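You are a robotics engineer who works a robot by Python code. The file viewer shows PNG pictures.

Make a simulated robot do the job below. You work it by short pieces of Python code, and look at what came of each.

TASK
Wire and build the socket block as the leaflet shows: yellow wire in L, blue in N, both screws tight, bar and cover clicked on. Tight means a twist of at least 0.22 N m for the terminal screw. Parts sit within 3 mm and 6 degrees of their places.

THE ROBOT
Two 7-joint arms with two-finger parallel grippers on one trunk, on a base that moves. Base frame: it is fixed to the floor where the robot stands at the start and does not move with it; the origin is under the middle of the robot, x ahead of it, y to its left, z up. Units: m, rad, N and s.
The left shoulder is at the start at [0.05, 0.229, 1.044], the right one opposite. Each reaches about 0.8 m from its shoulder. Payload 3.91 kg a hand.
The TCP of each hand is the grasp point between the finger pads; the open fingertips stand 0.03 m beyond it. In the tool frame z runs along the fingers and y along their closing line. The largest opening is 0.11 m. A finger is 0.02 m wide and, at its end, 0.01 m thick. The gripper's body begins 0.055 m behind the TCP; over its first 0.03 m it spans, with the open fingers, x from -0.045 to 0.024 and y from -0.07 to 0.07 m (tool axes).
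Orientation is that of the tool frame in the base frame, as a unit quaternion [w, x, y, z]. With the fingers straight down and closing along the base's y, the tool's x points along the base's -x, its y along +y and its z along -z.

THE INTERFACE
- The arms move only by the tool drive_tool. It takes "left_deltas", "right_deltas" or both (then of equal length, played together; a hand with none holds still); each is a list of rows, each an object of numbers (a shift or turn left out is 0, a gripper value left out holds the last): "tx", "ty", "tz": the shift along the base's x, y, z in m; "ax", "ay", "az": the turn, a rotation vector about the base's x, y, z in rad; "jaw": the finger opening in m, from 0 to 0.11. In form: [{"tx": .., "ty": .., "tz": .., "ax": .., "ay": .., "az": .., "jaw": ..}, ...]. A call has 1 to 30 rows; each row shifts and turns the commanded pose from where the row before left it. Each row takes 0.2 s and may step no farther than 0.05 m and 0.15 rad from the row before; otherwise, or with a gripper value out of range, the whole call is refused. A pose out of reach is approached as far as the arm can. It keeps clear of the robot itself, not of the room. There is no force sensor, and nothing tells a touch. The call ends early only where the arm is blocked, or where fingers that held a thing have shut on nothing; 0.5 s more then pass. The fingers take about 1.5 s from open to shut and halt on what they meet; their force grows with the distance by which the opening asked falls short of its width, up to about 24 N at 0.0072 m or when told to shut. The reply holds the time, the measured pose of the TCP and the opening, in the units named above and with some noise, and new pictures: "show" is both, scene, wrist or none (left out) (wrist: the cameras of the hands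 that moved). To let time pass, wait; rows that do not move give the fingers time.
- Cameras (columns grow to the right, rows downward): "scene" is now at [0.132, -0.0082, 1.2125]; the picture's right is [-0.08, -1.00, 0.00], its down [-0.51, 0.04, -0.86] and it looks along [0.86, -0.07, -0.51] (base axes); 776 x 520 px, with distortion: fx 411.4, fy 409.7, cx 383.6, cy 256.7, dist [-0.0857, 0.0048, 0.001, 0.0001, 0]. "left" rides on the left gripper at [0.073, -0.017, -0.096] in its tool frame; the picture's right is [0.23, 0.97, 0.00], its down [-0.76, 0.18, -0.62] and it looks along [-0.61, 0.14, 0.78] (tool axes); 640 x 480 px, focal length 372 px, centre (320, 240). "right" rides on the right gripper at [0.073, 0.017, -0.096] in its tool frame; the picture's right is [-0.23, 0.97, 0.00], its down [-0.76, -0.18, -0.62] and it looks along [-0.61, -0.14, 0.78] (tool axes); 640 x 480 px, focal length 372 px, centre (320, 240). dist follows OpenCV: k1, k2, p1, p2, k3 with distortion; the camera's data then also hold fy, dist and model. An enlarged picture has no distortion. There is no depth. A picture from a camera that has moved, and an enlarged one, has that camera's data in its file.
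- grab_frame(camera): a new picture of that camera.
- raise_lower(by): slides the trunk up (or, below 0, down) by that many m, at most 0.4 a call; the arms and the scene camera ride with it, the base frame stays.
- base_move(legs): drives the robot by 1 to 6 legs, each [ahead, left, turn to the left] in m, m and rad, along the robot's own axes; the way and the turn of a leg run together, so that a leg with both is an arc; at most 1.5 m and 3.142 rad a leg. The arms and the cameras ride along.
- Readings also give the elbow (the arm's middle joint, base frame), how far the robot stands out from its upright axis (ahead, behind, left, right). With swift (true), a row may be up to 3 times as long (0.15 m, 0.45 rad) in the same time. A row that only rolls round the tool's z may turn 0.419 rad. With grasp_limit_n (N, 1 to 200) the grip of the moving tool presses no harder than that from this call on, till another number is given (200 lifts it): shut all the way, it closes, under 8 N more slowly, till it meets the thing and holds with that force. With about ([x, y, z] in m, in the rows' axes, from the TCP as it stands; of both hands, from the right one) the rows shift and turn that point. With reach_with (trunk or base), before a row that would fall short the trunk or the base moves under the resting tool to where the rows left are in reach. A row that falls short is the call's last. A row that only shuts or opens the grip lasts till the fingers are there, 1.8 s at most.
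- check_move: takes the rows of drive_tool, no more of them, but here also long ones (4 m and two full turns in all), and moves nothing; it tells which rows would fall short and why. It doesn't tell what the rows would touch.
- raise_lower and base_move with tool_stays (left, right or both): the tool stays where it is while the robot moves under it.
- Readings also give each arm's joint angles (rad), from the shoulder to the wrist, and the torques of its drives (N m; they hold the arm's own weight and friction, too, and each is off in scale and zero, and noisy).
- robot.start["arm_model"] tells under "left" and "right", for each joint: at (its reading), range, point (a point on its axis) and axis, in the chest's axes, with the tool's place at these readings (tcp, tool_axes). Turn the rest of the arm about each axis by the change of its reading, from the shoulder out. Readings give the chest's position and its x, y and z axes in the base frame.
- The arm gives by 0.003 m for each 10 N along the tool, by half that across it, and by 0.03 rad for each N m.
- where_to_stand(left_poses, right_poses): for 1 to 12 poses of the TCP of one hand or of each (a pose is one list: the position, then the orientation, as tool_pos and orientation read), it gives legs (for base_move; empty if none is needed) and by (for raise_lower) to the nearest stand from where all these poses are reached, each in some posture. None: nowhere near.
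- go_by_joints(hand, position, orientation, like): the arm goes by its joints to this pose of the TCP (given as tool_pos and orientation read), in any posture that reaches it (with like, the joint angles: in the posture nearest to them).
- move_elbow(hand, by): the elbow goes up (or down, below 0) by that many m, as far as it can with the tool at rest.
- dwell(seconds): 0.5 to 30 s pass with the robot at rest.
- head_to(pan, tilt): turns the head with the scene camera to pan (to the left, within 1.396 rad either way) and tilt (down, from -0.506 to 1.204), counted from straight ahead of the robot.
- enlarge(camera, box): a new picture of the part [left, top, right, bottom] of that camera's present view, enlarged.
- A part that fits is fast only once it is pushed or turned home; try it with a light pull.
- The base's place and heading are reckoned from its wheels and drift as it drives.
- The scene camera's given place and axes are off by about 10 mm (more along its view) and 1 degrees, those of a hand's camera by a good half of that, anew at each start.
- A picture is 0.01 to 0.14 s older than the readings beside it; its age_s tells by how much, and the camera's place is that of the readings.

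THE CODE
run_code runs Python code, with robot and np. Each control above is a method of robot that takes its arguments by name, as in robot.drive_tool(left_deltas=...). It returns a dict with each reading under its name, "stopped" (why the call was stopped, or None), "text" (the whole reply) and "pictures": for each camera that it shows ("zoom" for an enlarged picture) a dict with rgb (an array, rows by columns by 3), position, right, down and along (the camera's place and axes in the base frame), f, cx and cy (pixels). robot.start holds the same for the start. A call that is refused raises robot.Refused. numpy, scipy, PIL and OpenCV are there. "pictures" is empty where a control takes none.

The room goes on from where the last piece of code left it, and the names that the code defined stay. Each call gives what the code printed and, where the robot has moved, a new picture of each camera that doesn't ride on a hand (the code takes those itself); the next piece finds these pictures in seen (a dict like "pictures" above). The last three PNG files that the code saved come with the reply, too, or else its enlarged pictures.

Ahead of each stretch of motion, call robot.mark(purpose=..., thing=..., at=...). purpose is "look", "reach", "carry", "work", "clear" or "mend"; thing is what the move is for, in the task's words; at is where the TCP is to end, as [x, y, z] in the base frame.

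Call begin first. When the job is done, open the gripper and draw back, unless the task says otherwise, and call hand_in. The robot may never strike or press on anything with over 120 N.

Request:
begin()

```text
The code runs in /workdir/runs/start0.
t: 0.0
left_tool_pos: [0.4311, 0.2124, 1.0334]
left_orientation: [0.0, 0.0, 1.0, 0.0]
left_finger_gap: 0.1099
left_joint angles: [1.751, 0.784, -1.222, 1.749, 1.799, -2.011, 1.04]
left_joint torques: [12.25, -0.52, 5.5, -0.75, 0.02, 0.0, -0.03]
left_elbow: [0.2798, 0.4362, 1.0906]
right_tool_pos: [0.332, -0.118, 1.0545]
right_orientation: [0.0, 0.0, 1.0, 0.0]
right_finger_gap: 0.1102
right_joint angles: [1.782, 0.586, -1.1, 2.0, -1.129, 2.011, -1.585]
right_joint torques: [11.28, -0.51, 4.65, -2.04, 0.1, 0.05, -0.05]
right_elbow: [0.3095, -0.3856, 1.1104]
trunk travel left (down, up): [-0.264, 0.239]
robot x, y, heading: [-0.0005, 0.002, 0.002]
stands out: [0.478, 0.295, 0.505, 0.454]
chest position: [-0.001, -0.0004, 1.0429]
chest axes: [[1.0, 0.0, 0.0], [0.0, 1.0, 0.0], [0.0, 0.0, 1.0]]
head pan, tilt: [-0.08, 0.539]
at 0 s; pictures: scene
```

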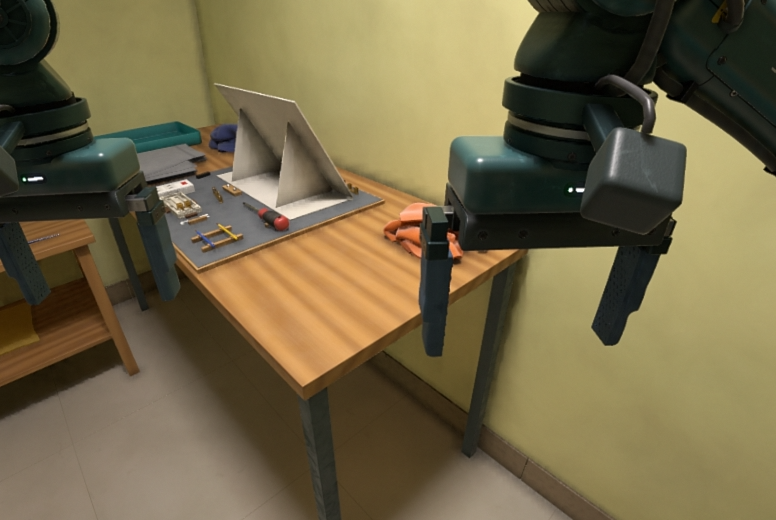

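```python
import numpy as np, cv2, json
from PIL import Image
print(robot.start.keys())
print(robot.start['text'] if 'text' in robot.start else '')
print(json.dumps(robot.start['arm_model'],default=lambda o: o.tolist() if hasattr(o,'tolist') else str(o)))
p=robot.start['pictures']['scene']
print({k:v for k,v in p.items() if k!='rgb'})
r=robot.enlarge(camera='scene',box=[130,70,400,290])
print(r['text'])
print({k:v for k,v in r['pictures']['zoom'].items() if k!='rgb'}, r['pictures']['zoom']['rgb'].shape)
```

```text
dict_keys(['stopped', 'text', 't', 'left_tool_pos', 'left_orientation', 'left_finger_gap', 'left_joint angles', 'left_joint torques', 'left_elbow', 'right_tool_pos', 'right_orientation', 'right_finger_gap', 'right_joint angles', 'right_joint torques', 'right_elbow', 'trunk travel left (down, up)', 'robot x, y, heading', 'stands out', 'chest position', 'chest axes', 'head pan, tilt', 'pictures', 'arm_model'])
t: 0.0
left_tool_pos: [0.4311, 0.2124, 1.0334]
left_orientation: [0.0, 0.0, 1.0, 0.0]
left_finger_gap: 0.1099
left_joint angles: [1.751, 0.784, -1.222, 1.749, 1.799, -2.011, 1.04]
left_joint torques: [12.25, -0.52, 5.5, -0.75, 0.02, 0.0, -0.03]
left_elbow: [0.2798, 0.4362, 1.0906]
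right_tool_pos: [0.332, -0.118, 1.0545]
right_orientation: [0.0, 0.0, 1.0, 0.0]
right_finger_gap: 0.1102
right_joint angles: [1.782, 0.586, -1.1, 2.0, -1.129, 2.011, -1.585]
right_joint torques: [11.28, -0.51, 4.65, -2.04, 0.1, 0.05, -0.05]
right_elbow: [0.3095, -0.3856, 1.1104]
trunk travel left (down, up): [-0.264, 0.239]
robot x, y, heading: [-0.0005, 0.002, 0.002]
stands out: [0.478, 0.295, 0.505, 0.454]
chest position: [-0.001, -0.0004, 1.0429]
chest axes: [[1.0, 0.0, 0.0], [0.0, 1.0, 0.0], [0.0, 0.0, 1.0]]
head pan, tilt: [-0.08, 0.539]
{"left": {"at": [1.75039, 0.78418, -1.22173, 1.74934, 1.79978, -2.0101, 1.03952], "range": [[-1.15192, 2.96706], [-0.40143, 2.56563], [-2.56563, 2.56563], [0.03491, 2.51327], [-2.86234, 2.86234], [-2.00713, 2.00713], [-3.00197, 3.00197]], "point": [[0.05, 0.1646, 0.0], [0.05, 0.229, 0.0], [0.1148, 0.2947, 0.0118], [0.2778, 0.4346, 0.0483], [0.3376, 0.3713, 0.0932], [0.4312, 0.2121, 0.18], [0.4312, 0.2121, 0.125]], "axis": [[0.0, -1.0, 0.0], [-0.1786, 0.0, 0.9839], [-0.6966, -0.7062, -0.1264], [0.4055, -0.2422, -0.8814], [-0.4588, 0.7801, -0.4254], [-0.862, -0.5069, 0.0002], [0.0001, 0.0002, 1.0]], "slides": [false, false, false, false, false, false, false], "tcp": [0.4312, 0.2121, -0.01], "tool_axes": [[-1.0, -0.0003, 0.0001], [-0.0003, 1.0, -0.0002], [-0.0001, -0.0002, -1.0]]}, "right": {"at": [1.78233, 0.58573, -1.09938, 1.99945, -1.12923, 2.00992, -1.58441], "range": [[-1.15192, 2.96706], [-0.40143, 2.56563], [-2.56563, 2.56563], [0.03491, 2.51327], [-2.86234, 2.86234], [-2.00713, 2.00713], [-3.00197, 3.00197]], "point": [[0.05, -0.1646, 0.0], [0.05, -0.229, 0.0], [0.1258, -0.2804, 0.0163], [0.3103, -0.3855, 0.0652], [0.3295, -0.3025, 0.1137], [0.3321, -0.1179, 0.2005], [0.3321, -0.1179, 0.1455]], "axis": [[0.0, -1.0, 0.0], [0.2099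, 0.0, -0.9777], [0.8147, -0.5528, 0.1749], [-0.4325, -0.3785, 0.8183], [0.0126, 0.905, 0.4252], [-0.9999, 0.0139, 0.0002], [-0.0001, 0.0001, -1.0]], "slides": [false, false, false, false, false, false, false], "tcp": [0.3321, -0.1179, 0.0105], "tool_axes": [[-1.0, 0.0003, 0.0001], [0.0003, 1.0, 0.0001], [-0.0001, 0.0001, -1.0]]}}
{'position': array([ 0.132 , -0.0082,  1.2125]), 'right': array([-0.0797, -0.9968,  0.    ]), 'down': array([-0.5114,  0.0409, -0.8584]), 'along': array([ 0.8556, -0.0684, -0.513 ]), 'f': 411.4, 'cx': 383.6, 'cy': 256.7, 'fy': 409.7, 'dist': array([-0.0857,  0.0048,  0.001 ,  0.0001,  0.    ]), 'model': 'radial', 'age_s': 0.085}
2.23 times; it has an f, cx and cy of its own
{'position': array([ 0.132 , -0.0082,  1.2125]), 'right': array([-0.0797, -0.9968,  0.    ]), 'down': array([-0.5114,  0.0409, -0.8584]), 'along': array([ 0.8556, -0.0684, -0.513 ]), 'f': 916.4, 'cx': 668.3, 'cy': 442.7, 'age_s': 0.085} (519, 776, 3)
at 0 s; pictures: 002_zoom.png
```

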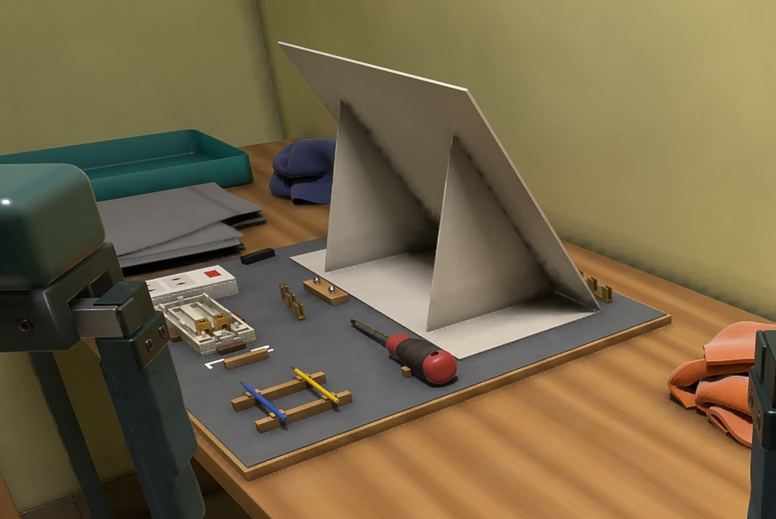

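```python
def ray(p,u,v):
    f=p['f'];fy=p.get('fy',f)
    if p.get('dist') is not None:
        K=np.array([[f,0,p['cx']],[0,fy,p['cy']],[0,0,1]])
        xy=cv2.undistortPoints(np.array([[[u,v]]],float),K,np.array(p['dist'],float))[0,0]
    else:
        xy=np.array([(u-p['cx'])/f,(v-p['cy'])/fy])
    d=np.array(p['right'])*xy[0]+np.array(p['down'])*xy[1]+np.array(p['along'])
    return np.array(p['position'],float),d/np.linalg.norm(d)
def onz(p,u,v,z):
    o,d=ray(p,u,v); return o+d*(z-o[2])/d[2]
def proj(p,X):
    X=np.array(X,float)-np.array(p['position'])
    x=X@np.array(p['right'])/(X@np.array(p['along']));y=X@np.array(p['down'])/(X@np.array(p['along']))
    if p.get('dist') is not None:
        k1,k2,p1,p2,k3=p['dist'];r2=x*x+y*y;s=1+k1*r2+k2*r2*r2+k3*r2**3
        x,y=x*s+2*p1*x*y+p2*(r2+2*x*x),y*s+p1*(r2+2*y*y)+2*p2*x*y
    return np.array([p['f']*x+p['cx'],p.get('fy',p['f'])*y+p['cy']])
def tri(obs):
    A=np.zeros((3,3));b=np.zeros(3)
    for p,u,v in obs:
        o,d=ray(p,u,v);M=np.eye(3)-np.outer(d,d);A+=M;b+=M@o
    X=np.linalg.solve(A,b)
    return X,[np.round(proj(p,X)-[u,v],1) for p,u,v in obs]
def save(p,name):
    Image.fromarray(p['rgb'] if isinstance(p,dict) else p).save(name)
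np.set_printoptions(precision=4,suppress=True,linewidth=150)
S0=robot.start['pictures']['scene']
print('leg feet',onz(S0,468,456,0),onz(S0,145,309,0), 'bench', onz(S0,133,374,0))
for z in (0.7,0.75,0.8):
    print(z,'corner',onz(S0,304,388,z),'far corner',onz(S0,527,250,z),'mat',onz(S0,197,268,z),onz(S0,383,199,z), 'sock',onz(S0,183,207,z))
L=robot.grab_frame(camera='left')['pictures']['left'];R=robot.grab_frame(camera='right')['pictures']['right']
save(L,'L.png');save(R,'R.png')
print({k:v for k,v in L.items() if k!='rgb'})
```

```text
leg feet [ 0.8853 -0.3401  0.    ] [1.752  1.0262 0.    ] bench [1.3211 0.9014 0.    ]
0.7 corner [0.589  0.0825 0.7   ] far corner [ 0.9912 -0.44    0.7   ] mat [0.9702 0.3672 0.7   ] [ 1.3456 -0.1033  0.7   ] sock [1.3419 0.5266 0.7   ]
0.75 corner [0.5444 0.0736 0.75  ] far corner [ 0.9073 -0.3979  0.75  ] mat [0.8884 0.3305 0.75  ] [ 1.2272 -0.094   0.75  ] sock [1.2238 0.4744 0.75  ]
0.8 corner [0.4998 0.0648 0.8   ] far corner [ 0.8235 -0.3558  0.8   ] mat [0.8067 0.2939 0.8   ] [ 1.1088 -0.0847  0.8   ] sock [1.1058 0.4222 0.8   ]
{'position': array([0.3586, 0.1951, 1.1283]), 'right': array([-0.2275,  0.9738, -0.0019]), 'down': array([0.7609, 0.1791, 0.6237]), 'along': array([ 0.6077,  0.1405, -0.7817]), 'f': 371.9, 'cx': 320.0, 'cy': 240.0, 'age_s': 0.108}
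at 0 s; pictures: L.png, R.png
```

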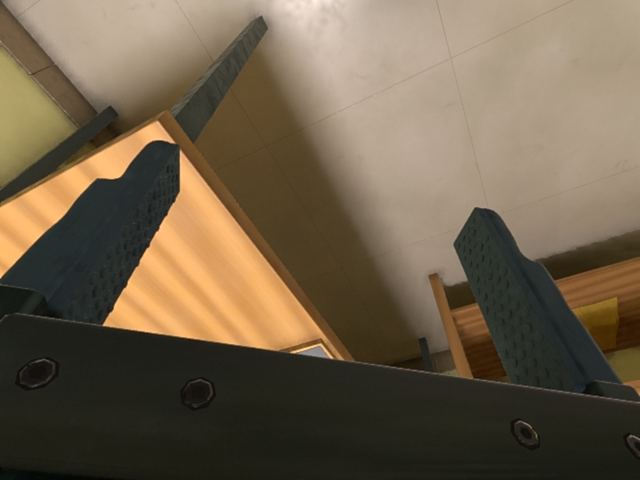

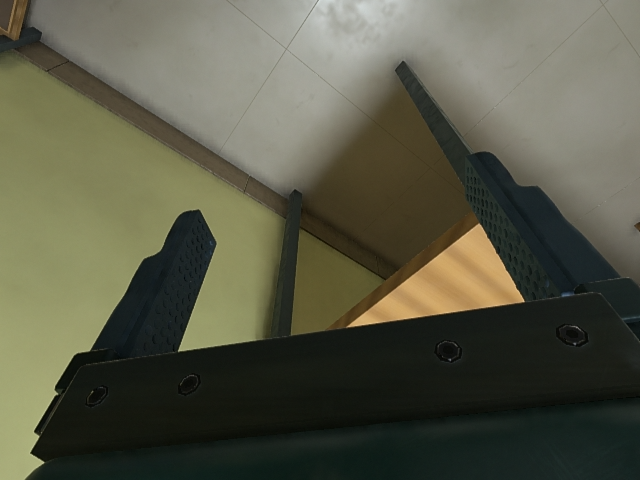

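```python
print(tri([(S0,304,388),(L,160,115)]))
robot.mark(purpose='look',thing='floor in front of the table',at=[0.4311,0.2124,1.0334])
r=robot.head_to(pan=0.85,tilt=0.62)
S1=r['pictures']['scene']
print(r['text'])
```

```text
(array([0.5231, 0.0711, 0.7708]), [array([-1. ,  1.6]), array([-1.8,  1.7])])
t: 1.6
left_tool_pos: [0.4311, 0.2124, 1.0334]
left_orientation: [0.0, 0.0, 1.0, 0.0]
left_finger_gap: 0.1099
left_joint angles: [1.751, 0.784, -1.222, 1.749, 1.799, -2.011, 1.04]
left_joint torques: [12.54, -0.41, 5.49, -0.56, 0.02, -0.06, -0.06]
left_elbow: [0.2798, 0.4362, 1.0906]
right_tool_pos: [0.332, -0.118, 1.0545]
right_orientation: [0.0, 0.0, 1.0, 0.0]
right_finger_gap: 0.1102
right_joint angles: [1.782, 0.586, -1.1, 2.0, -1.129, 2.011, -1.585]
right_joint torques: [11.26, -0.59, 4.77, -2.36, 0.09, 0.02, -0.02]
right_elbow: [0.3095, -0.3856, 1.1104]
trunk travel left (down, up): [-0.264, 0.239]
robot x, y, heading: [-0.0005, 0.002, 0.002]
stands out: [0.478, 0.295, 0.505, 0.454]
chest position: [-0.001, -0.0004, 1.0429]
chest axes: [[1.0, 0.0, 0.0], [0.0, 1.0, 0.0], [0.0, 0.0, 1.0]]
head pan, tilt: [0.848, 0.62]
at 2 s; pictures: scene
```

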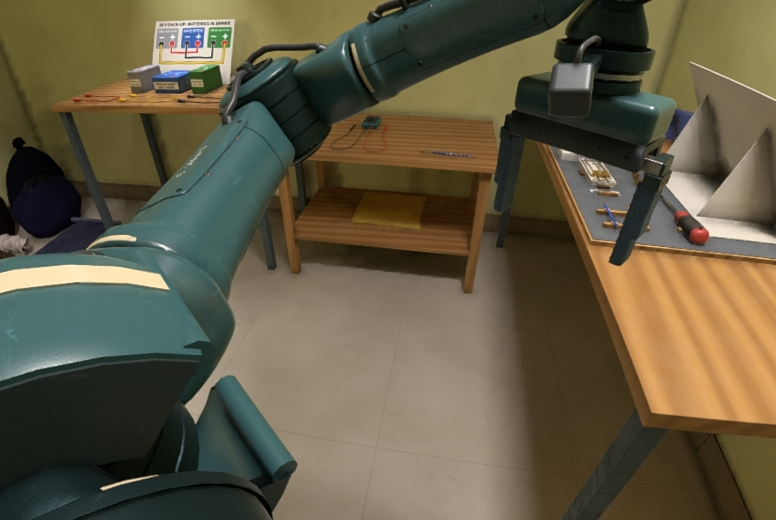

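```python
print({k:v for k,v in S1.items() if k!='rgb'})
print('corner',tri([(S0,304,388),(L,160,115),(S1,652,414)]))
zt=0.77
c0=onz(S1,652,414,zt); e1=onz(S1,541,146,zt); print(c0,e1,onz(S1,590,243,zt))
u=(e1-c0);u/=np.linalg.norm(u); dvec=np.array([u[1],-u[0],0]); print(u,dvec,np.arctan2(dvec[1],dvec[0]))
f2=onz(S0,527,250,zt)-onz(S0,304,388,zt);print(f2,np.arctan2(f2[1],f2[0]),np.linalg.norm(f2))
def T(X): X=np.array(X)-c0*[1,1,0]; return np.array([X@u,X@dvec,X[2]])
for n,(a,b) in dict(benchfoot=(468,292),benchfoot2=(297,273),tab2foot=(272,269),tablefoot=(499,247)).items(): print(n,onz(S1,a,b,0),T(onz(S1,a,b,0)))
for z in (0.55,0.6,0.65,0.7): print(z,T(onz(S1,496,167,z)),T(onz(S1,310,154,z)))
for n,(a,b) in dict(sock=(598,174),wires=(612,217),driver=(697,236),matcorner=(592,241)).items(): print(n,onz(S1,a,b,zt+.015),T(onz(S1,a,b,zt+.015)))
r=robot.enlarge(camera='scene',box=[535,130,720,260])
```

```text
{'position': array([0.0955, 0.0751, 1.2043]), 'right': array([ 0.7502, -0.6612,  0.    ]), 'down': array([-0.3837, -0.4354, -0.8144]), 'along': array([ 0.5385,  0.611 , -0.5803]), 'f': 411.4, 'cx': 383.6, 'cy': 256.7, 'fy': 409.7, 'dist': array([-0.0857,  0.0048,  0.001 ,  0.0001,  0.    ]), 'model': 'radial', 'age_s': 0.071}
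corner (array([0.5237, 0.0692, 0.7704]), [array([0.5, 1.4]), array([-3.7,  1.7]), array([-3.1, -1.3])])
[0.525  0.0656 0.77  ] [1.24   0.6528 0.77  ] [0.8321 0.3006 0.77  ]
[0.7728 0.6346 0.    ] [ 0.6346 -0.7728  0.    ] -0.883240914607654
[ 0.3473 -0.4512  0.    ] -0.9147940155452358 0.569331824466368
benchfoot [1.3167 0.8842 0.    ] [ 1.1313 -0.1301  0.    ]
benchfoot2 [0.8121 1.5164 0.    ] [ 1.1426 -0.9389  0.    ]
tab2foot [0.7368 1.625  0.    ] [ 1.1533 -1.0706  0.    ]
tablefoot [1.7266 1.0085 0.    ] [1.5269 0.0339 0.    ]
0.55 [ 1.2694 -0.0808  0.55  ] [ 1.2823 -0.8605  0.55  ]
0.6 [ 1.1475 -0.096   0.6   ] [ 1.1594 -0.8161  0.6   ]
0.65 [ 1.0256 -0.1113  0.65  ] [ 1.0365 -0.7718  0.65  ]
0.7 [ 0.9037 -0.1265  0.7   ] [ 0.9136 -0.7274  0.7   ]
sock [1.137  0.4293 0.785 ] [0.7037 0.1074 0.785 ]
wires [0.9408 0.3078 0.785 ] [0.475  0.0767 0.785 ]
driver [1.0049 0.1551 0.785 ] [0.4277 0.2354 0.785 ]
matcorner [0.8165 0.2935 0.785 ] [0.3698 0.0089 0.785 ]
at 2 s; pictures: 007_zoom.png
```

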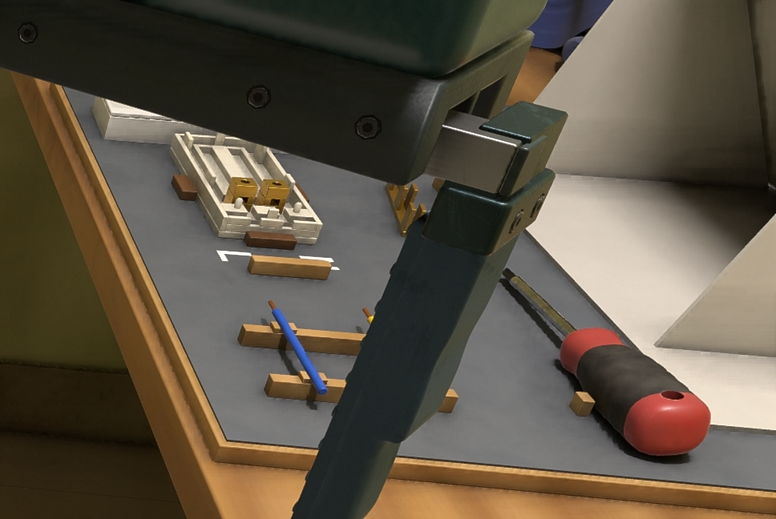

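```python
a=onz(S0,304,388,zt);b=onz(S0,178,255,zt);print(np.arctan2(*(b-a)[[1,0]])-np.pi/2)
X,e=tri([(S0,215,84),(S1,690,63)]);print(X,T(X),e)
for n,(a,b) in dict(base_near=(281,220),base_far=(351,198),base_left=(217,175),bar2=(353,192)).items(): print(n,T(onz(S0,a,b,0.78)))
for z in (0.94,0.96,0.98,1.0): print(z,T(onz(S0,215,84,z)),T(onz(S0,293,101,z)))
th=-0.888
tgt=c0[:2]+u[:2]*0.66+dvec[:2]*(-0.32)
V=np.array([[np.sin(th)/th,-(1-np.cos(th))/th],[(1-np.cos(th))/th,np.sin(th)/th]])
leg=np.linalg.solve(V,tgt);print(tgt,leg)
for f in np.linspace(0.1,1,10):
    t=th*f;Vf=np.array([[np.sin(t)/t,-(1-np.cos(t))/t],[(1-np.cos(t))/t,np.sin(t)/t]]);P=Vf@leg*f;print(T([*P,0]))
```

```text
-0.9028598285286188
[1.3282 0.3529 1.0585] [0.803  0.2877 1.0585] [array([0.3, 1.7]), array([ 0.6, -2. ])]
base_near [0.469  0.2518 0.78  ]
base_far [0.4552 0.4623 0.78  ]
base_left [0.9009 0.2822 0.78  ]
bar2 [0.4847 0.4943 0.78  ]
0.94 [1.7539 0.6834 0.94  ] [1.0314 0.6708 0.94  ]
0.96 [1.5994 0.6191 0.96  ] [0.9299 0.6074 0.96  ]
0.98 [1.4449 0.5548 0.98  ] [0.8285 0.5441 0.98  ]
1.0 [1.2905 0.4905 1.    ] [0.7271 0.4807 1.    ]
[0.832  0.7318] [0.4517 1.0525]
[-0.3435 -0.3306  0.    ]
[-0.2357 -0.3693  0.    ]
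[-0.125  -0.3982  0.    ]
[-0.0121 -0.4173  0.    ]
[ 0.1021 -0.4262  0.    ]
[ 0.2166 -0.425   0.    ]
[ 0.3305 -0.4137  0.    ]
[ 0.443  -0.3922  0.    ]
[ 0.5531 -0.3609  0.    ]
[ 0.66 -0.32  0.  ]
at 2 s; pictures: none, as the robot has not moved
```

```python
robot.mark(purpose='reach',thing='socket block on the table',at=[1.0,0.4,1.05])
r=robot.base_move(legs=[[float(leg[0]),float(leg[1]),th]])
print(r['text'])
r=robot.head_to(pan=0.0,tilt=0.8)
S2=r['pictures']['scene']
L2=robot.grab_frame(camera='left')['pictures']['left'];R2=robot.grab_frame(camera='right')['pictures']['right']
save(L2['rgb'][::-1,::-1],'L.png');save(R2['rgb'][::-1,::-1],'R.png')
```

```text
t: 11.0
left_tool_pos: [1.2514, 0.5527, 1.0323]
left_orientation: [-0.001, 0.4, 0.916, 0.0]
left_finger_gap: 0.1099
left_joint angles: [1.751, 0.784, -1.222, 1.749, 1.799, -2.011, 1.04]
left_joint torques: [11.91, -0.9, 5.82, -0.48, 0.02, -0.01, -0.01]
left_elbow: [1.3092, 0.8188, 1.0912]
right_tool_pos: [0.9417, 0.4016, 1.0534]
right_orientation: [0.0, 0.401, 0.916, 0.001]
right_finger_gap: 0.1102
right_joint angles: [1.782, 0.586, -1.1, 2.0, -1.129, 2.011, -1.585]
right_joint torques: [11.44, -0.34, 4.3, -1.93, 0.1, -0.03, 0.03]
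right_elbow: [0.7305, 0.2343, 1.1064]
trunk travel left (down, up): [-0.264, 0.239]
robot x, y, heading: [0.8032, 0.7271, -0.824]
stands out: [0.478, 0.295, 0.504, 0.454]
chest position: [0.8034, 0.7251, 1.0435]
chest axes: [[0.6786, -0.7345, 0.0], [0.7345, 0.6786, 0.0001], [-0.0001, 0.0, 1.0]]
head pan, tilt: [0.848, 0.62]
cut short: leg 1
at 13 s; pictures: scene, L.png, R.png
```

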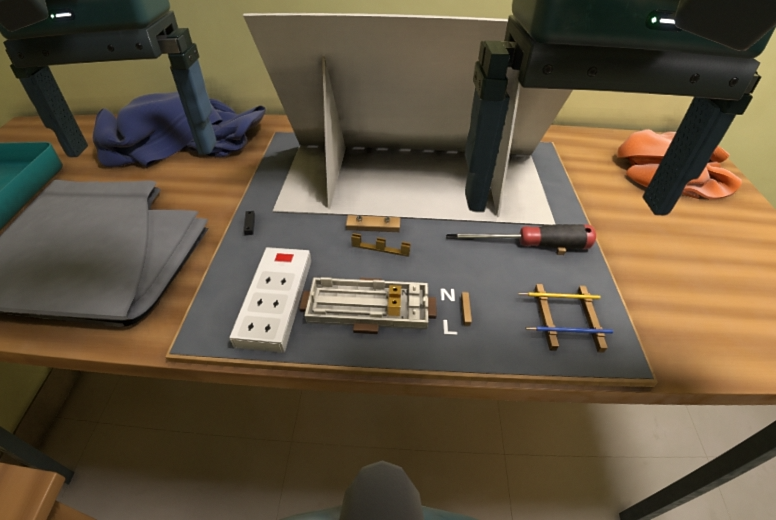

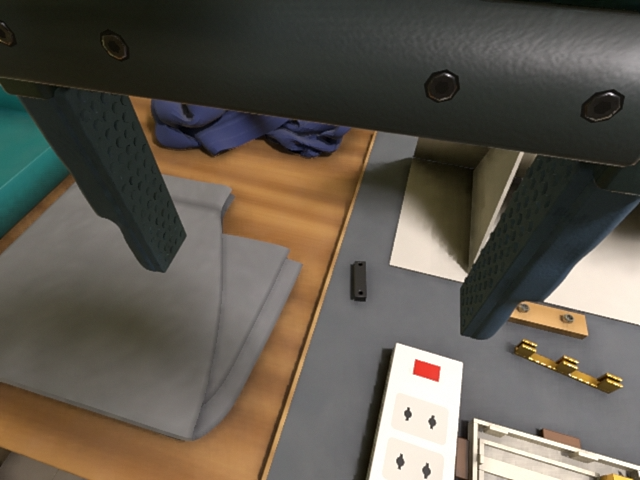

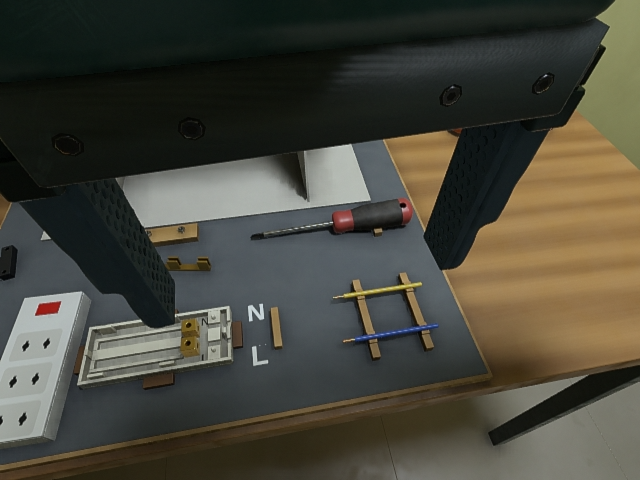

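```python
def zoom(cam,box,name=None,flip=None):
    p=robot.enlarge(camera=cam,box=[int(b) for b in box])['pictures']['zoom']
    if flip is None: flip = cam!='scene'
    if flip: p=flipped(p)
    if name: save(p,name)
    return p
def flipped(p):
    q=dict(p);h,w=p['rgb'].shape[:2]
    q['rgb']=p['rgb'][::-1,::-1].copy();q['right']=-np.array(p['right']);q['down']=-np.array(p['down'])
    q['cx']=w-1-p['cx'];q['cy']=h-1-p['cy'];return q
Z1=zoom('scene',[295,255,475,350],'a.png')
Z2=zoom('scene',[325,200,435,270],'b.png')
Z3=zoom('scene',[205,200,325,360],'c.png')
```

```text
at 13 s; pictures: a.png, b.png, c.png
```

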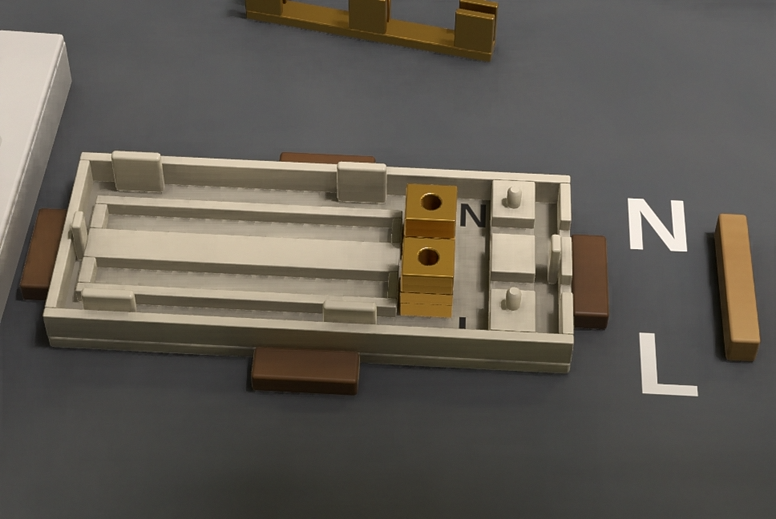

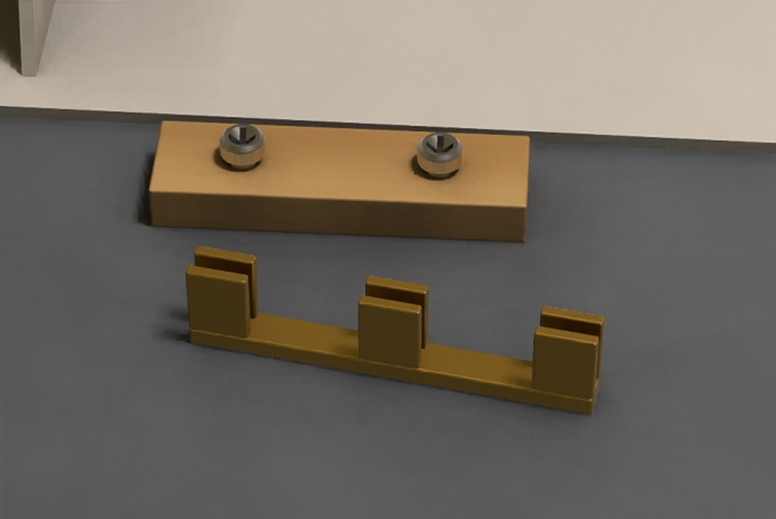

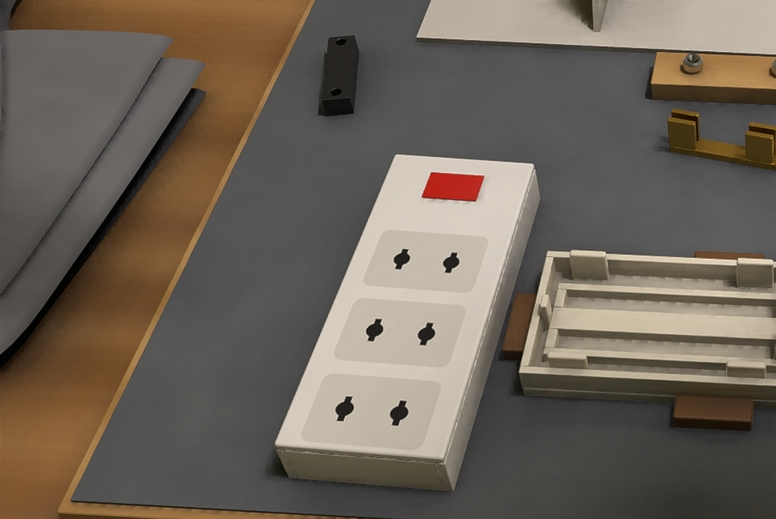

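```python
Z4=zoom('scene',[435,205,615,275],'a.png')
Z5=zoom('scene',[500,270,630,360],'b.png')
Z6=zoom('right',[639-300,479-410,639-65,479-280],'c.png')
```

```text
at 13 s; pictures: a.png, b.png, c.png
```

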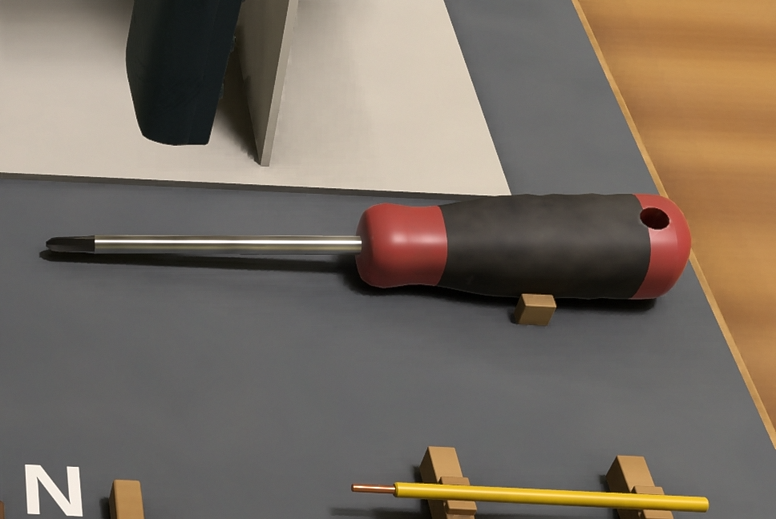

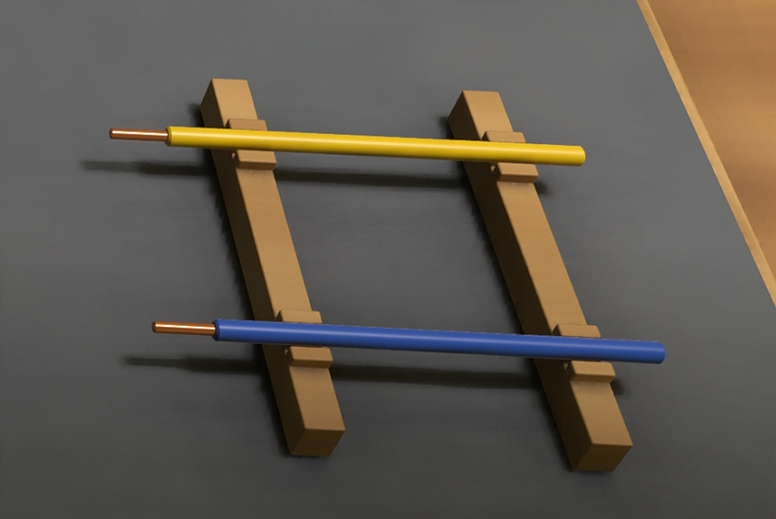

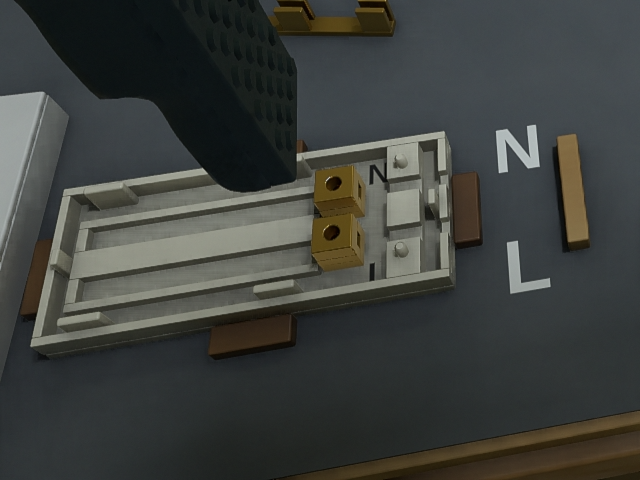

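```python
from scipy.spatial.transform import Rotation as Rot
def q2R(q): return Rot.from_quat([q[1],q[2],q[3],q[0]]).as_matrix()
def R2q(Rm):
    q=Rot.from_matrix(Rm).as_quat();return [float(q[3]),float(q[0]),float(q[1]),float(q[2])]
def camR(p): return np.array([p['right'],p['down'],p['along']]).T
for i in range(3):
    g=robot.grab_frame(camera='right'); print(g.keys(), g['text']); print(g['pictures']['right']['position'])
print(r['text'])
for h,p,rd in (('left',L,robot.start),('left',L2,r),('right',R,robot.start),('right',R2,r)):
    Rt=q2R(rd[h+'_orientation']);print(h,p['position'],Rt.T@(p['position']-np.array(rd[h+'_tool_pos'])));print((Rt.T@camR(p)).T)
pts=dict(N=((431,201),(333,184)),Lh=((428,256),(331,232)),fl=((81,153),(65,189)),fr=((570,176),(443,131)),nl=((44,315),(31,346)),nr=((573,341),(453,276)))
for n,(a,b) in pts.items():
    X,e=tri([(Z1,*a),(Z6,*b)]);print(n,X,T(X),e)
```

```text
dict_keys(['stopped', 'text', 'taken', 'pictures']) taken
[0.9051 0.4673 1.1503]
dict_keys(['stopped', 'text', 'taken', 'pictures']) taken
[0.9051 0.4673 1.1503]
dict_keys(['stopped', 'text', 'taken', 'pictures']) taken
[0.9051 0.4673 1.1503]
t: 12.6
left_tool_pos: [1.2516, 0.5527, 1.0323]
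left_orientation: [-0.001, 0.4, 0.916, 0.0]
left_finger_gap: 0.1099
left_joint angles: [1.751, 0.784, -1.222, 1.749, 1.799, -2.011, 1.04]
left_joint torques: [12.32, -0.5, 5.51, -0.76, 0.02, -0.12, -0.08]
left_elbow: [1.3096, 0.8165, 1.092]
right_tool_pos: [0.9418, 0.4016, 1.0534]
right_orientation: [0.0, 0.401, 0.916, 0.001]
right_finger_gap: 0.1102
right_joint angles: [1.782, 0.586, -1.1, 2.0, -1.129, 2.011, -1.585]
right_joint torques: [11.38, -1.08, 4.12, -1.77, 0.09, 0.0, -0.03]
right_elbow: [0.7305, 0.2343, 1.1064]
trunk travel left (down, up): [-0.264, 0.239]
robot x, y, heading: [0.8033, 0.7271, -0.824]
stands out: [0.478, 0.295, 0.505, 0.454]
chest position: [0.8036, 0.7251, 1.0435]
chest axes: [[0.6786, -0.7345, 0.0], [0.7345, 0.6786, 0.0], [0.0, 0.0, 1.0]]
head pan, tilt: [0.002, 0.798]
left [0.3586 0.1951 1.1283] [ 0.0725 -0.0173 -0.0949]
[[ 0.2275  0.9738  0.0019]
 [-0.7609  0.1791 -0.6237]
 [-0.6077  0.1405  0.7817]]
left [1.1892 0.5961 1.1291] [ 0.0744 -0.0163 -0.0967]
[[ 0.2271  0.974   0.0013]
 [-0.7602  0.1782 -0.6247]
 [-0.6086  0.1409  0.7809]]
right [ 0.2585 -0.1014  1.1489] [ 0.0735  0.0166 -0.0944]
[[-0.2275  0.9738 -0.0007]
 [-0.7612 -0.1783 -0.6234]
 [-0.6072 -0.1412  0.7819]]
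right [0.9051 0.4673 1.1503] [ 0.0732  0.0178 -0.0968]
[[-0.2285  0.9735  0.0013]
 [-0.7608 -0.1777 -0.6243]
 [-0.6075 -0.1437  0.7813]]
N [1.1009 0.3872 0.7959] [0.6491 0.1169 0.7959] [array([ -9.7, -13.2]), array([9.6, 8.5])]
Lh [1.0895 0.4015 0.7937] [0.6494 0.0987 0.7937] [array([-10.7, -14. ]), array([10.4,  9. ])]
fl [1.1996 0.437  0.7815] [0.757  0.1411 0.7815] [array([ -6.5, -10.8]), array([7.6, 7. ])]
fr [1.0817 0.3468 0.7885] [0.6086 0.136  0.7885] [array([-11.4, -14.6]), array([10.6,  9.3])]
nl [1.1617 0.4835 0.7797] [0.7573 0.0811 0.7797] [array([ -7.8, -11.8]), array([8.9, 7.6])]
nr [1.0454 0.3898 0.7818] [0.6079 0.0797 0.7818] [array([-11.5, -12.5]), array([10.2,  7.8])]
at 13 s; pictures: none, as the robot has not moved
```

```python
print({k:v for k,v in S2.items() if k!='rgb'})
for z in (0.765,0.775):
  print(z)
  for n,(a,b) in dict(matnl=(167,354),matnr=(657,380),matfl=(275,132),matfr=(553,142),bl=(301,147),br=(532,156),pl=(274,211),pr=(555,224),edgeL=(10,352),edgeR=(770,392),backL=(40,115),backR=(715,134)).items(): print(n,onz(S2,a,b,z),T(onz(S2,a,b,z)))
X,e=tri([(S0,215,84),(S1,690,63),(S2,244,14)]);print(X,T(X),e)
X,e=tri([(S0,197,269),(S1,590,241),(S2,657,380)]);print(X,T(X),e)
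print('robot',T([0.8033,0.7271,0]))
for z in (0.3,0.5,0.75,1.0): print(z,T(onz(S2,382,462,z)))
Zb=zoom('scene',[230,360,530,519],'a.png')
Zb=zoom('scene',[0,380,230,519],'b.png')
Zb=zoom('scene',[230,0,600,240],'c.png')
```

```text
{'position': array([0.8847, 0.6374, 1.1872]), 'right': array([-0.7336, -0.6796,  0.    ]), 'down': array([-0.4865,  0.5251, -0.6983]), 'along': array([ 0.4745, -0.5122, -0.7158]), 'f': 411.4, 'cx': 383.6, 'cy': 256.7, 'fy': 409.7, 'dist': array([-0.0857,  0.0048,  0.001 ,  0.0001,  0.    ]), 'model': 'radial', 'age_s': 0.083}
0.765
matnl [1.2436 0.6301 0.765 ] [0.9136 0.0198 0.765 ]
matnr [0.7986 0.2672 0.765 ] [0.3393 0.0179 0.765 ]
matfl [1.5785 0.2216 0.765 ] [0.913  0.5481 0.765 ]
matfr [ 1.1344 -0.1396  0.765 ] [0.3407 0.5454 0.765 ]
bl [1.4898 0.2235 0.765 ] [0.8458 0.4903 0.765 ]
br [ 1.1399 -0.0595  0.765 ] [0.3958 0.4869 0.765 ]
pl [1.3658 0.3798 0.765 ] [0.8491 0.2908 0.765 ]
pr [1.0151 0.0976 0.765 ] [0.399  0.2863 0.765 ]
edgeL [1.3952 0.7768 0.765 ] [1.1238 0.0027 0.765 ]
edgeR [0.6825 0.1904 0.765 ] [0.2009 0.0036 0.765 ]
backL [2.1184 0.5502 0.765 ] [1.5389 0.6368 0.765 ]
backR [ 0.8814 -0.4568  0.765 ] [-0.0562  0.6299  0.765 ]
0.775
matnl [1.2351 0.6303 0.775 ] [0.9071 0.0143 0.775 ]
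matnr [0.8006 0.2759 0.775 ] [0.3465 0.0124 0.775 ]
matfl [1.562  0.2314 0.775 ] [0.9066 0.53   0.775 ]
matfr [ 1.1285 -0.1212  0.775 ] [0.3478 0.5274 0.775 ]
bl [1.4755 0.2333 0.775 ] [0.8409 0.4736 0.775 ]
br [ 1.1339 -0.043   0.775 ] [0.4016 0.4703 0.775 ]
pl [1.3544 0.3859 0.775 ] [0.8442 0.2789 0.775 ]
pr [1.012  0.1104 0.775 ] [0.4047 0.2745 0.775 ]
edgeL [1.3831 0.7735 0.775 ] [ 1.1123 -0.0024  0.775 ]
edgeR [0.6873 0.201  0.775 ] [ 0.2113 -0.0016  0.775 ]
backL [2.0892 0.5523 0.775 ] [1.5176 0.6167 0.775 ]
backR [ 0.8815 -0.4309  0.775 ] [-0.0397  0.6099  0.775 ]
[1.3631 0.362  1.055 ] [0.8358 0.3029 1.055 ] [array([0.8, 1.3]), array([ 0.2, -2.3]), array([0.3, 1.4])]
[0.8045 0.2934 0.7947] [0.3606 0.0014 0.7947] [array([0.5, 1.9]), array([ 0.6, -2. ]), array([0.1, 0.2])]
robot [ 0.6348 -0.3346  0.    ]
0.3 [0.6605 0.0602 0.3   ]
0.5 [ 0.656  -0.0015  0.5   ]
0.75 [ 0.6505 -0.0787  0.75  ]
1.0 [ 0.645  -0.1558  1.    ]
at 13 s; pictures: a.png, b.png, c.png
```

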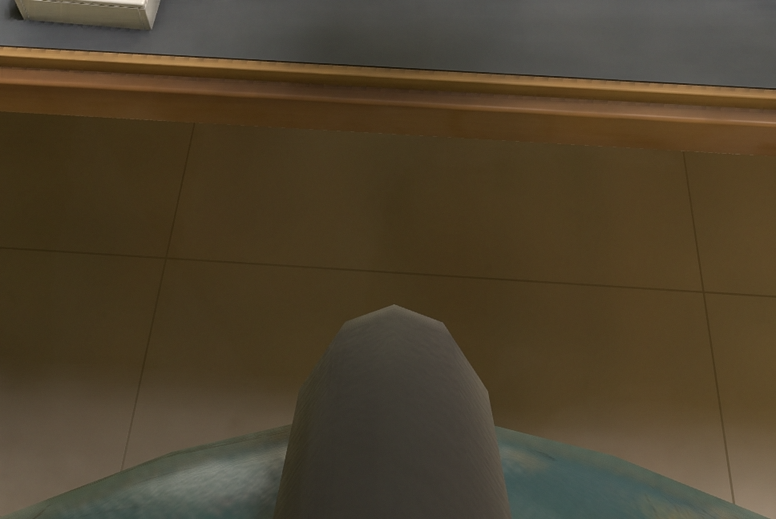

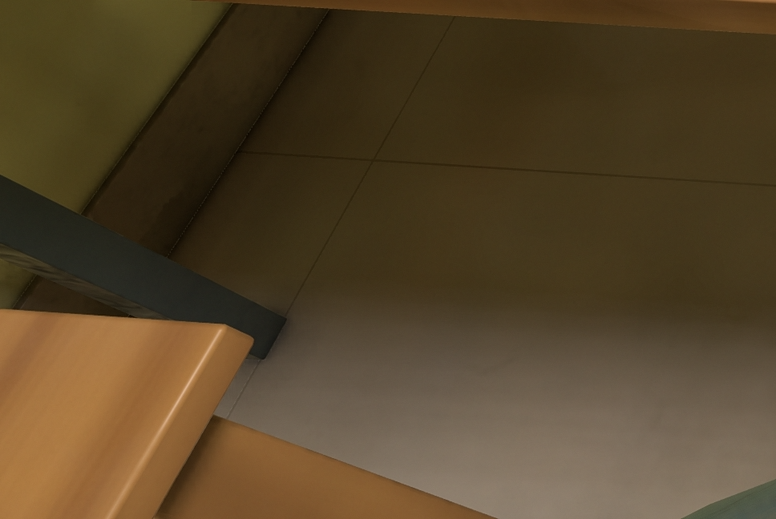

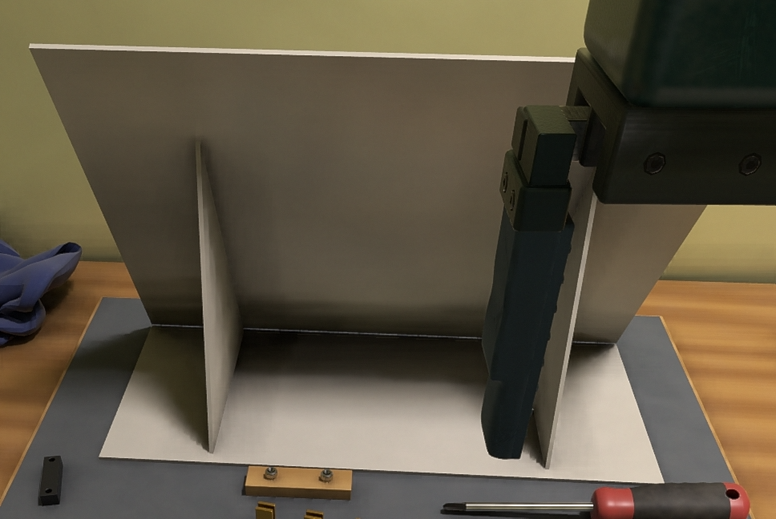

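```python
import os;print(os.listdir('.'))
im=Image.open('002_zoom.png'); im.crop((540,240,700,350)).resize((960,660),Image.BICUBIC).save('a.png')
src=np.array([(247,468),(668,314),(600,309),(290,257),(459,358)],float)
dst=np.array([T(onz(S2,a,b,0.78))[:2] for a,b in [(654,379),(551,142),(532,156),(274,211),(555,224)]])
H,_=cv2.findHomography(src,dst)
print(cv2.perspectiveTransform(src[None],H)[0]-dst)
print(cv2.perspectiveTransform(np.array([[(609,302),(594,292)]],float),H))
# table frame W: X right, Y into table, Z up
RW=np.array([-u,dvec,[0,0,1]]).T
def fromT(s,d,z): return np.array([*(c0[:2]+u[:2]*s+dvec[:2]*d),z])
def toolR(zdir,ydir):
    z=RW@np.array(zdir,float);z/=np.linalg.norm(z);y=RW@np.array(ydir,float);y-=z*(y@z);y/=np.linalg.norm(y)
    return np.array([np.cross(y,z),y,z]).T
for tilt in (0,0.4,0.78):
  for sg in (1,-1):
    Rt=toolR([-np.sin(tilt),0,-np.cos(tilt)],[0,sg,0])
    w=robot.where_to_stand(right_poses=[[*map(float,fromT(0.47,0.5,0.81)),*R2q(Rt)]])
    print(tilt,sg,w['text'])
```

```text
['now.json', '.link', 'L.png', '.new', 'a.png', 'R.png', '.mark', 'c.png', '.shown', 'printed.txt', 'pics', 'b.png']
Traceback (most recent call last):
  File "code11", line 3, in <module>
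    im=Image.open('002_zoom.png'); im.crop((540,240,700,350)).resize((960,660),Image.BICUBIC).save('a.png')
FileNotFoundError: [Errno 2] No such file or directory: '002_zoom.png'
at 13 s; pictures: none, as the robot has not moved
```

```python
Image.fromarray(S0['rgb']).crop((320,170,400,220)).resize((960,600),Image.BICUBIC).save('a.png')
src=np.array([(247,468),(668,314),(600,309),(290,257),(459,358)],float)
dst=np.array([T(onz(S2,a,b,0.78))[:2] for a,b in [(654,379),(551,142),(532,156),(274,211),(555,224)]])
H,_=cv2.findHomography(src,dst)
print(dst,cv2.perspectiveTransform(src[None],H)[0]-dst)
print(cv2.perspectiveTransform(np.array([[(609,302),(594,292)]],float),H))
RW=np.array([-u,dvec,[0,0,1]]).T
def fromT(s,d,z): return np.array([*(c0[:2]+u[:2]*s+dvec[:2]*d),z])
def toolR(zdir,ydir):
    z=RW@np.array(zdir,float);z/=np.linalg.norm(z);y=RW@np.array(ydir,float);y-=z*(y@z);y/=np.linalg.norm(y)
    return np.array([np.cross(y,z),y,z]).T
for tilt in (0,0.4,0.78):
  for sg in (1,-1):
    Rt=toolR([-np.sin(tilt),0,-np.cos(tilt)],[0,sg,0])
    w=robot.where_to_stand(right_poses=[[*map(float,fromT(0.47,0.5,0.81)),*R2q(Rt)]])
    print(tilt,sg,w['text'])
```

```text
[[0.3531 0.0108]
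 [0.3554 0.518 ]
 [0.4045 0.462 ]
 [0.8417 0.2729]
 [0.4076 0.2685]] [[ 0.0001  0.0001]
 [-0.0028 -0.0052]
 [ 0.0036  0.0066]
 [-0.0003 -0.0007]
 [-0.0006 -0.0008]]
[[[0.4161 0.4917]
  [0.4489 0.5023]]]
0 1 legs: [[0.075, -0.075, 0.0], [0.0, 0.0, 1.047]]
by: 0.0
0 -1 legs: [[0.075, -0.075, 0.0], [0.0, 0.0, 1.047]]
by: 0.0
0.4 1 legs: [[0.075, -0.15, 0.0], [0.0, 0.0, 1.047]]
by: 0.0
0.4 -1 legs: [[0.075, -0.15, 0.0], [0.0, 0.0, 1.047]]
by: 0.0
0.78 1 legs: [[0.15, -0.225, 0.0], [0.0, 0.0, 1.571]]
by: -0.2
0.78 -1 legs: [[0.15, -0.225, 0.0], [0.0, 0.0, 1.571]]
by: -0.2
at 13 s; pictures: scene, a.png
```

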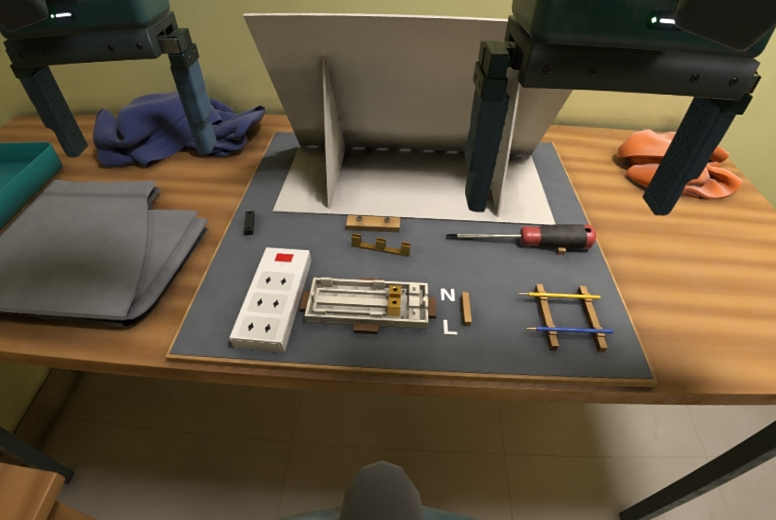

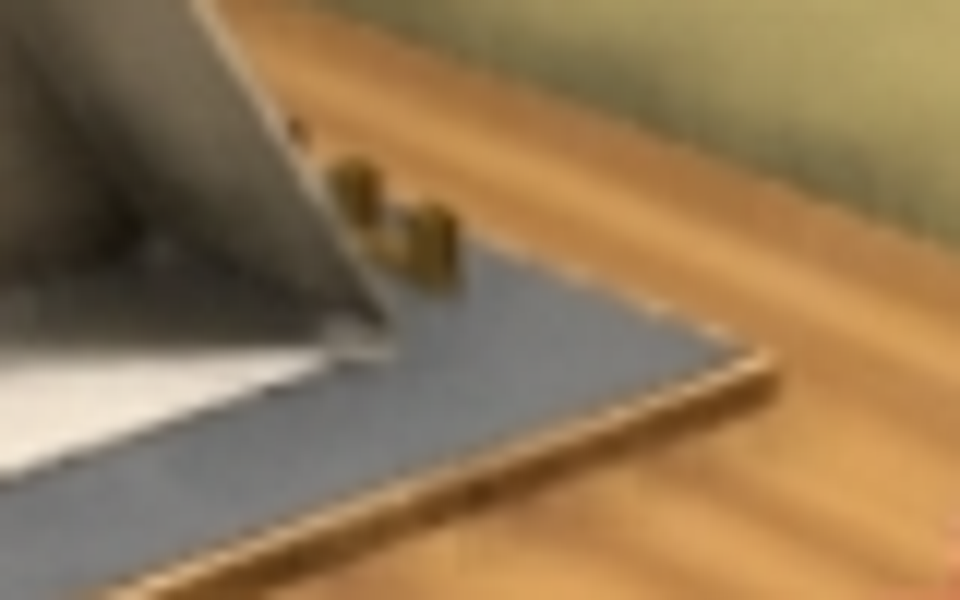

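```python
AM=robot.start['arm_model']
def fk(h,q):
    m=AM[h];Rm=np.eye(3);t=np.zeros(3);P=[];A=[]
    for i in range(7):
        a=np.array(m['axis'][i],float);a/=np.linalg.norm(a);p=np.array(m['point'][i])
        P.append(Rm@p+t);A.append(Rm@a)
        Ri=Rot.from_rotvec(a*(q[i]-m['at'][i])).as_matrix()
        t=Rm@(p-Ri@p)+t;Rm=Rm@Ri
    return Rm@np.array(m['tcp'])+t,Rm@np.array(m['tool_axes']).T,np.array(P),np.array(A)
def ortho(M):
    U_,_,V_=np.linalg.svd(M);return U_@V_
MOUNT={}
for h,sg in (('right',1),('left',-1)):
    MOUNT[h]=(np.array([0.07303,sg*0.01706,-0.0957]),ortho(np.array([[-sg*0.2275,0.9738,0],[-0.7611,-sg*0.1778,-0.6238],[-0.6075,-sg*0.1419,0.7816]]).T))
def tool_from_cam(h,p):
    Rc=ortho(camR(p))
    if p.get('flip'): Rc=Rc@np.diag([-1,-1,1])
    Rt=Rc@MOUNT[h][1].T
    return np.array(p['position'])-Rt@MOUNT[h][0],Rt
def flipped(p):
    q=dict(p);h,w=p['rgb'].shape[:2]
    q['rgb']=p['rgb'][::-1,::-1].copy();q['right']=-np.array(p['right']);q['down']=-np.array(p['down'])
    q['cx']=w-1-p['cx'];q['cy']=h-1-p['cy'];q['flip']=not p.get('flip',False);return q
Z6['flip']=True
def leg_to(cur,tgt):
    th=tgt[2]-cur[2];c,s=np.cos(cur[2]),np.sin(cur[2])
    dl=np.array([[c,s],[-s,c]])@(np.array(tgt[:2])-cur[:2])
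    if abs(th)<1e-6: return [float(dl[0]),float(dl[1]),0.0]
    V=np.array([[np.sin(th)/th,-(1-np.cos(th))/th],[(1-np.cos(th))/th,np.sin(th)/th]])
    l=np.linalg.solve(V,dl);return [float(l[0]),float(l[1]),float(th)]
H0=np.arctan2(dvec[1],dvec[0])
lg=leg_to(r['robot x, y, heading'],[*fromT(0.31,-0.295,0)[:2],H0+1.2]);print(lg)
robot.mark(purpose='reach',thing='brass contact strip behind the leaflet',at=[float(x) for x in fromT(0.44,0.5,0.815)])
r=robot.base_move(legs=[lg]);print(r['text'],r['stopped'])
r=robot.head_to(pan=-0.85,tilt=0.6)
S3=r['pictures']['scene'];print(T([*r['robot x, y, heading'][:2],0]),r['robot x, y, heading'][2]-H0)
```

```text
[-0.1682806394212584, -0.3019651687963745, 1.140759085392346]
t: 15.7
left_tool_pos: [0.9192, 0.8283, 1.0346]
left_orientation: [0.0, -0.159, 0.987, -0.001]
left_finger_gap: 0.1099
left_joint angles: [1.751, 0.785, -1.222, 1.751, 1.799, -2.009, 1.04]
left_joint torques: [12.74, -0.4, 5.63, -0.96, 0.03, -0.12, -0.07]
left_elbow: [0.704, 0.9924, 1.0942]
right_tool_pos: [0.9288, 0.4829, 1.0539]
right_orientation: [0.001, -0.159, 0.987, 0.0]
right_finger_gap: 0.1102
right_joint angles: [1.782, 0.586, -1.1, 2.0, -1.129, 2.011, -1.585]
right_joint torques: [11.48, -0.89, 4.33, -2.12, 0.07, 0.0, 0.01]
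right_elbow: [0.994, 0.2214, 1.1084]
trunk travel left (down, up): [-0.264, 0.239]
robot x, y, heading: [0.5772, 0.4889, 0.318]
stands out: [0.477, 0.295, 0.505, 0.454]
chest position: [0.5775, 0.4909, 1.0444]
chest axes: [[0.9491, 0.315, 0.0003], [-0.315, 0.9491, 0.0002], [-0.0003, -0.0003, 1.0]]
head pan, tilt: [0.002, 0.798] None
[ 0.3092 -0.2943  0.    ] 1.200240914607654
at 17 s; pictures: scene
```

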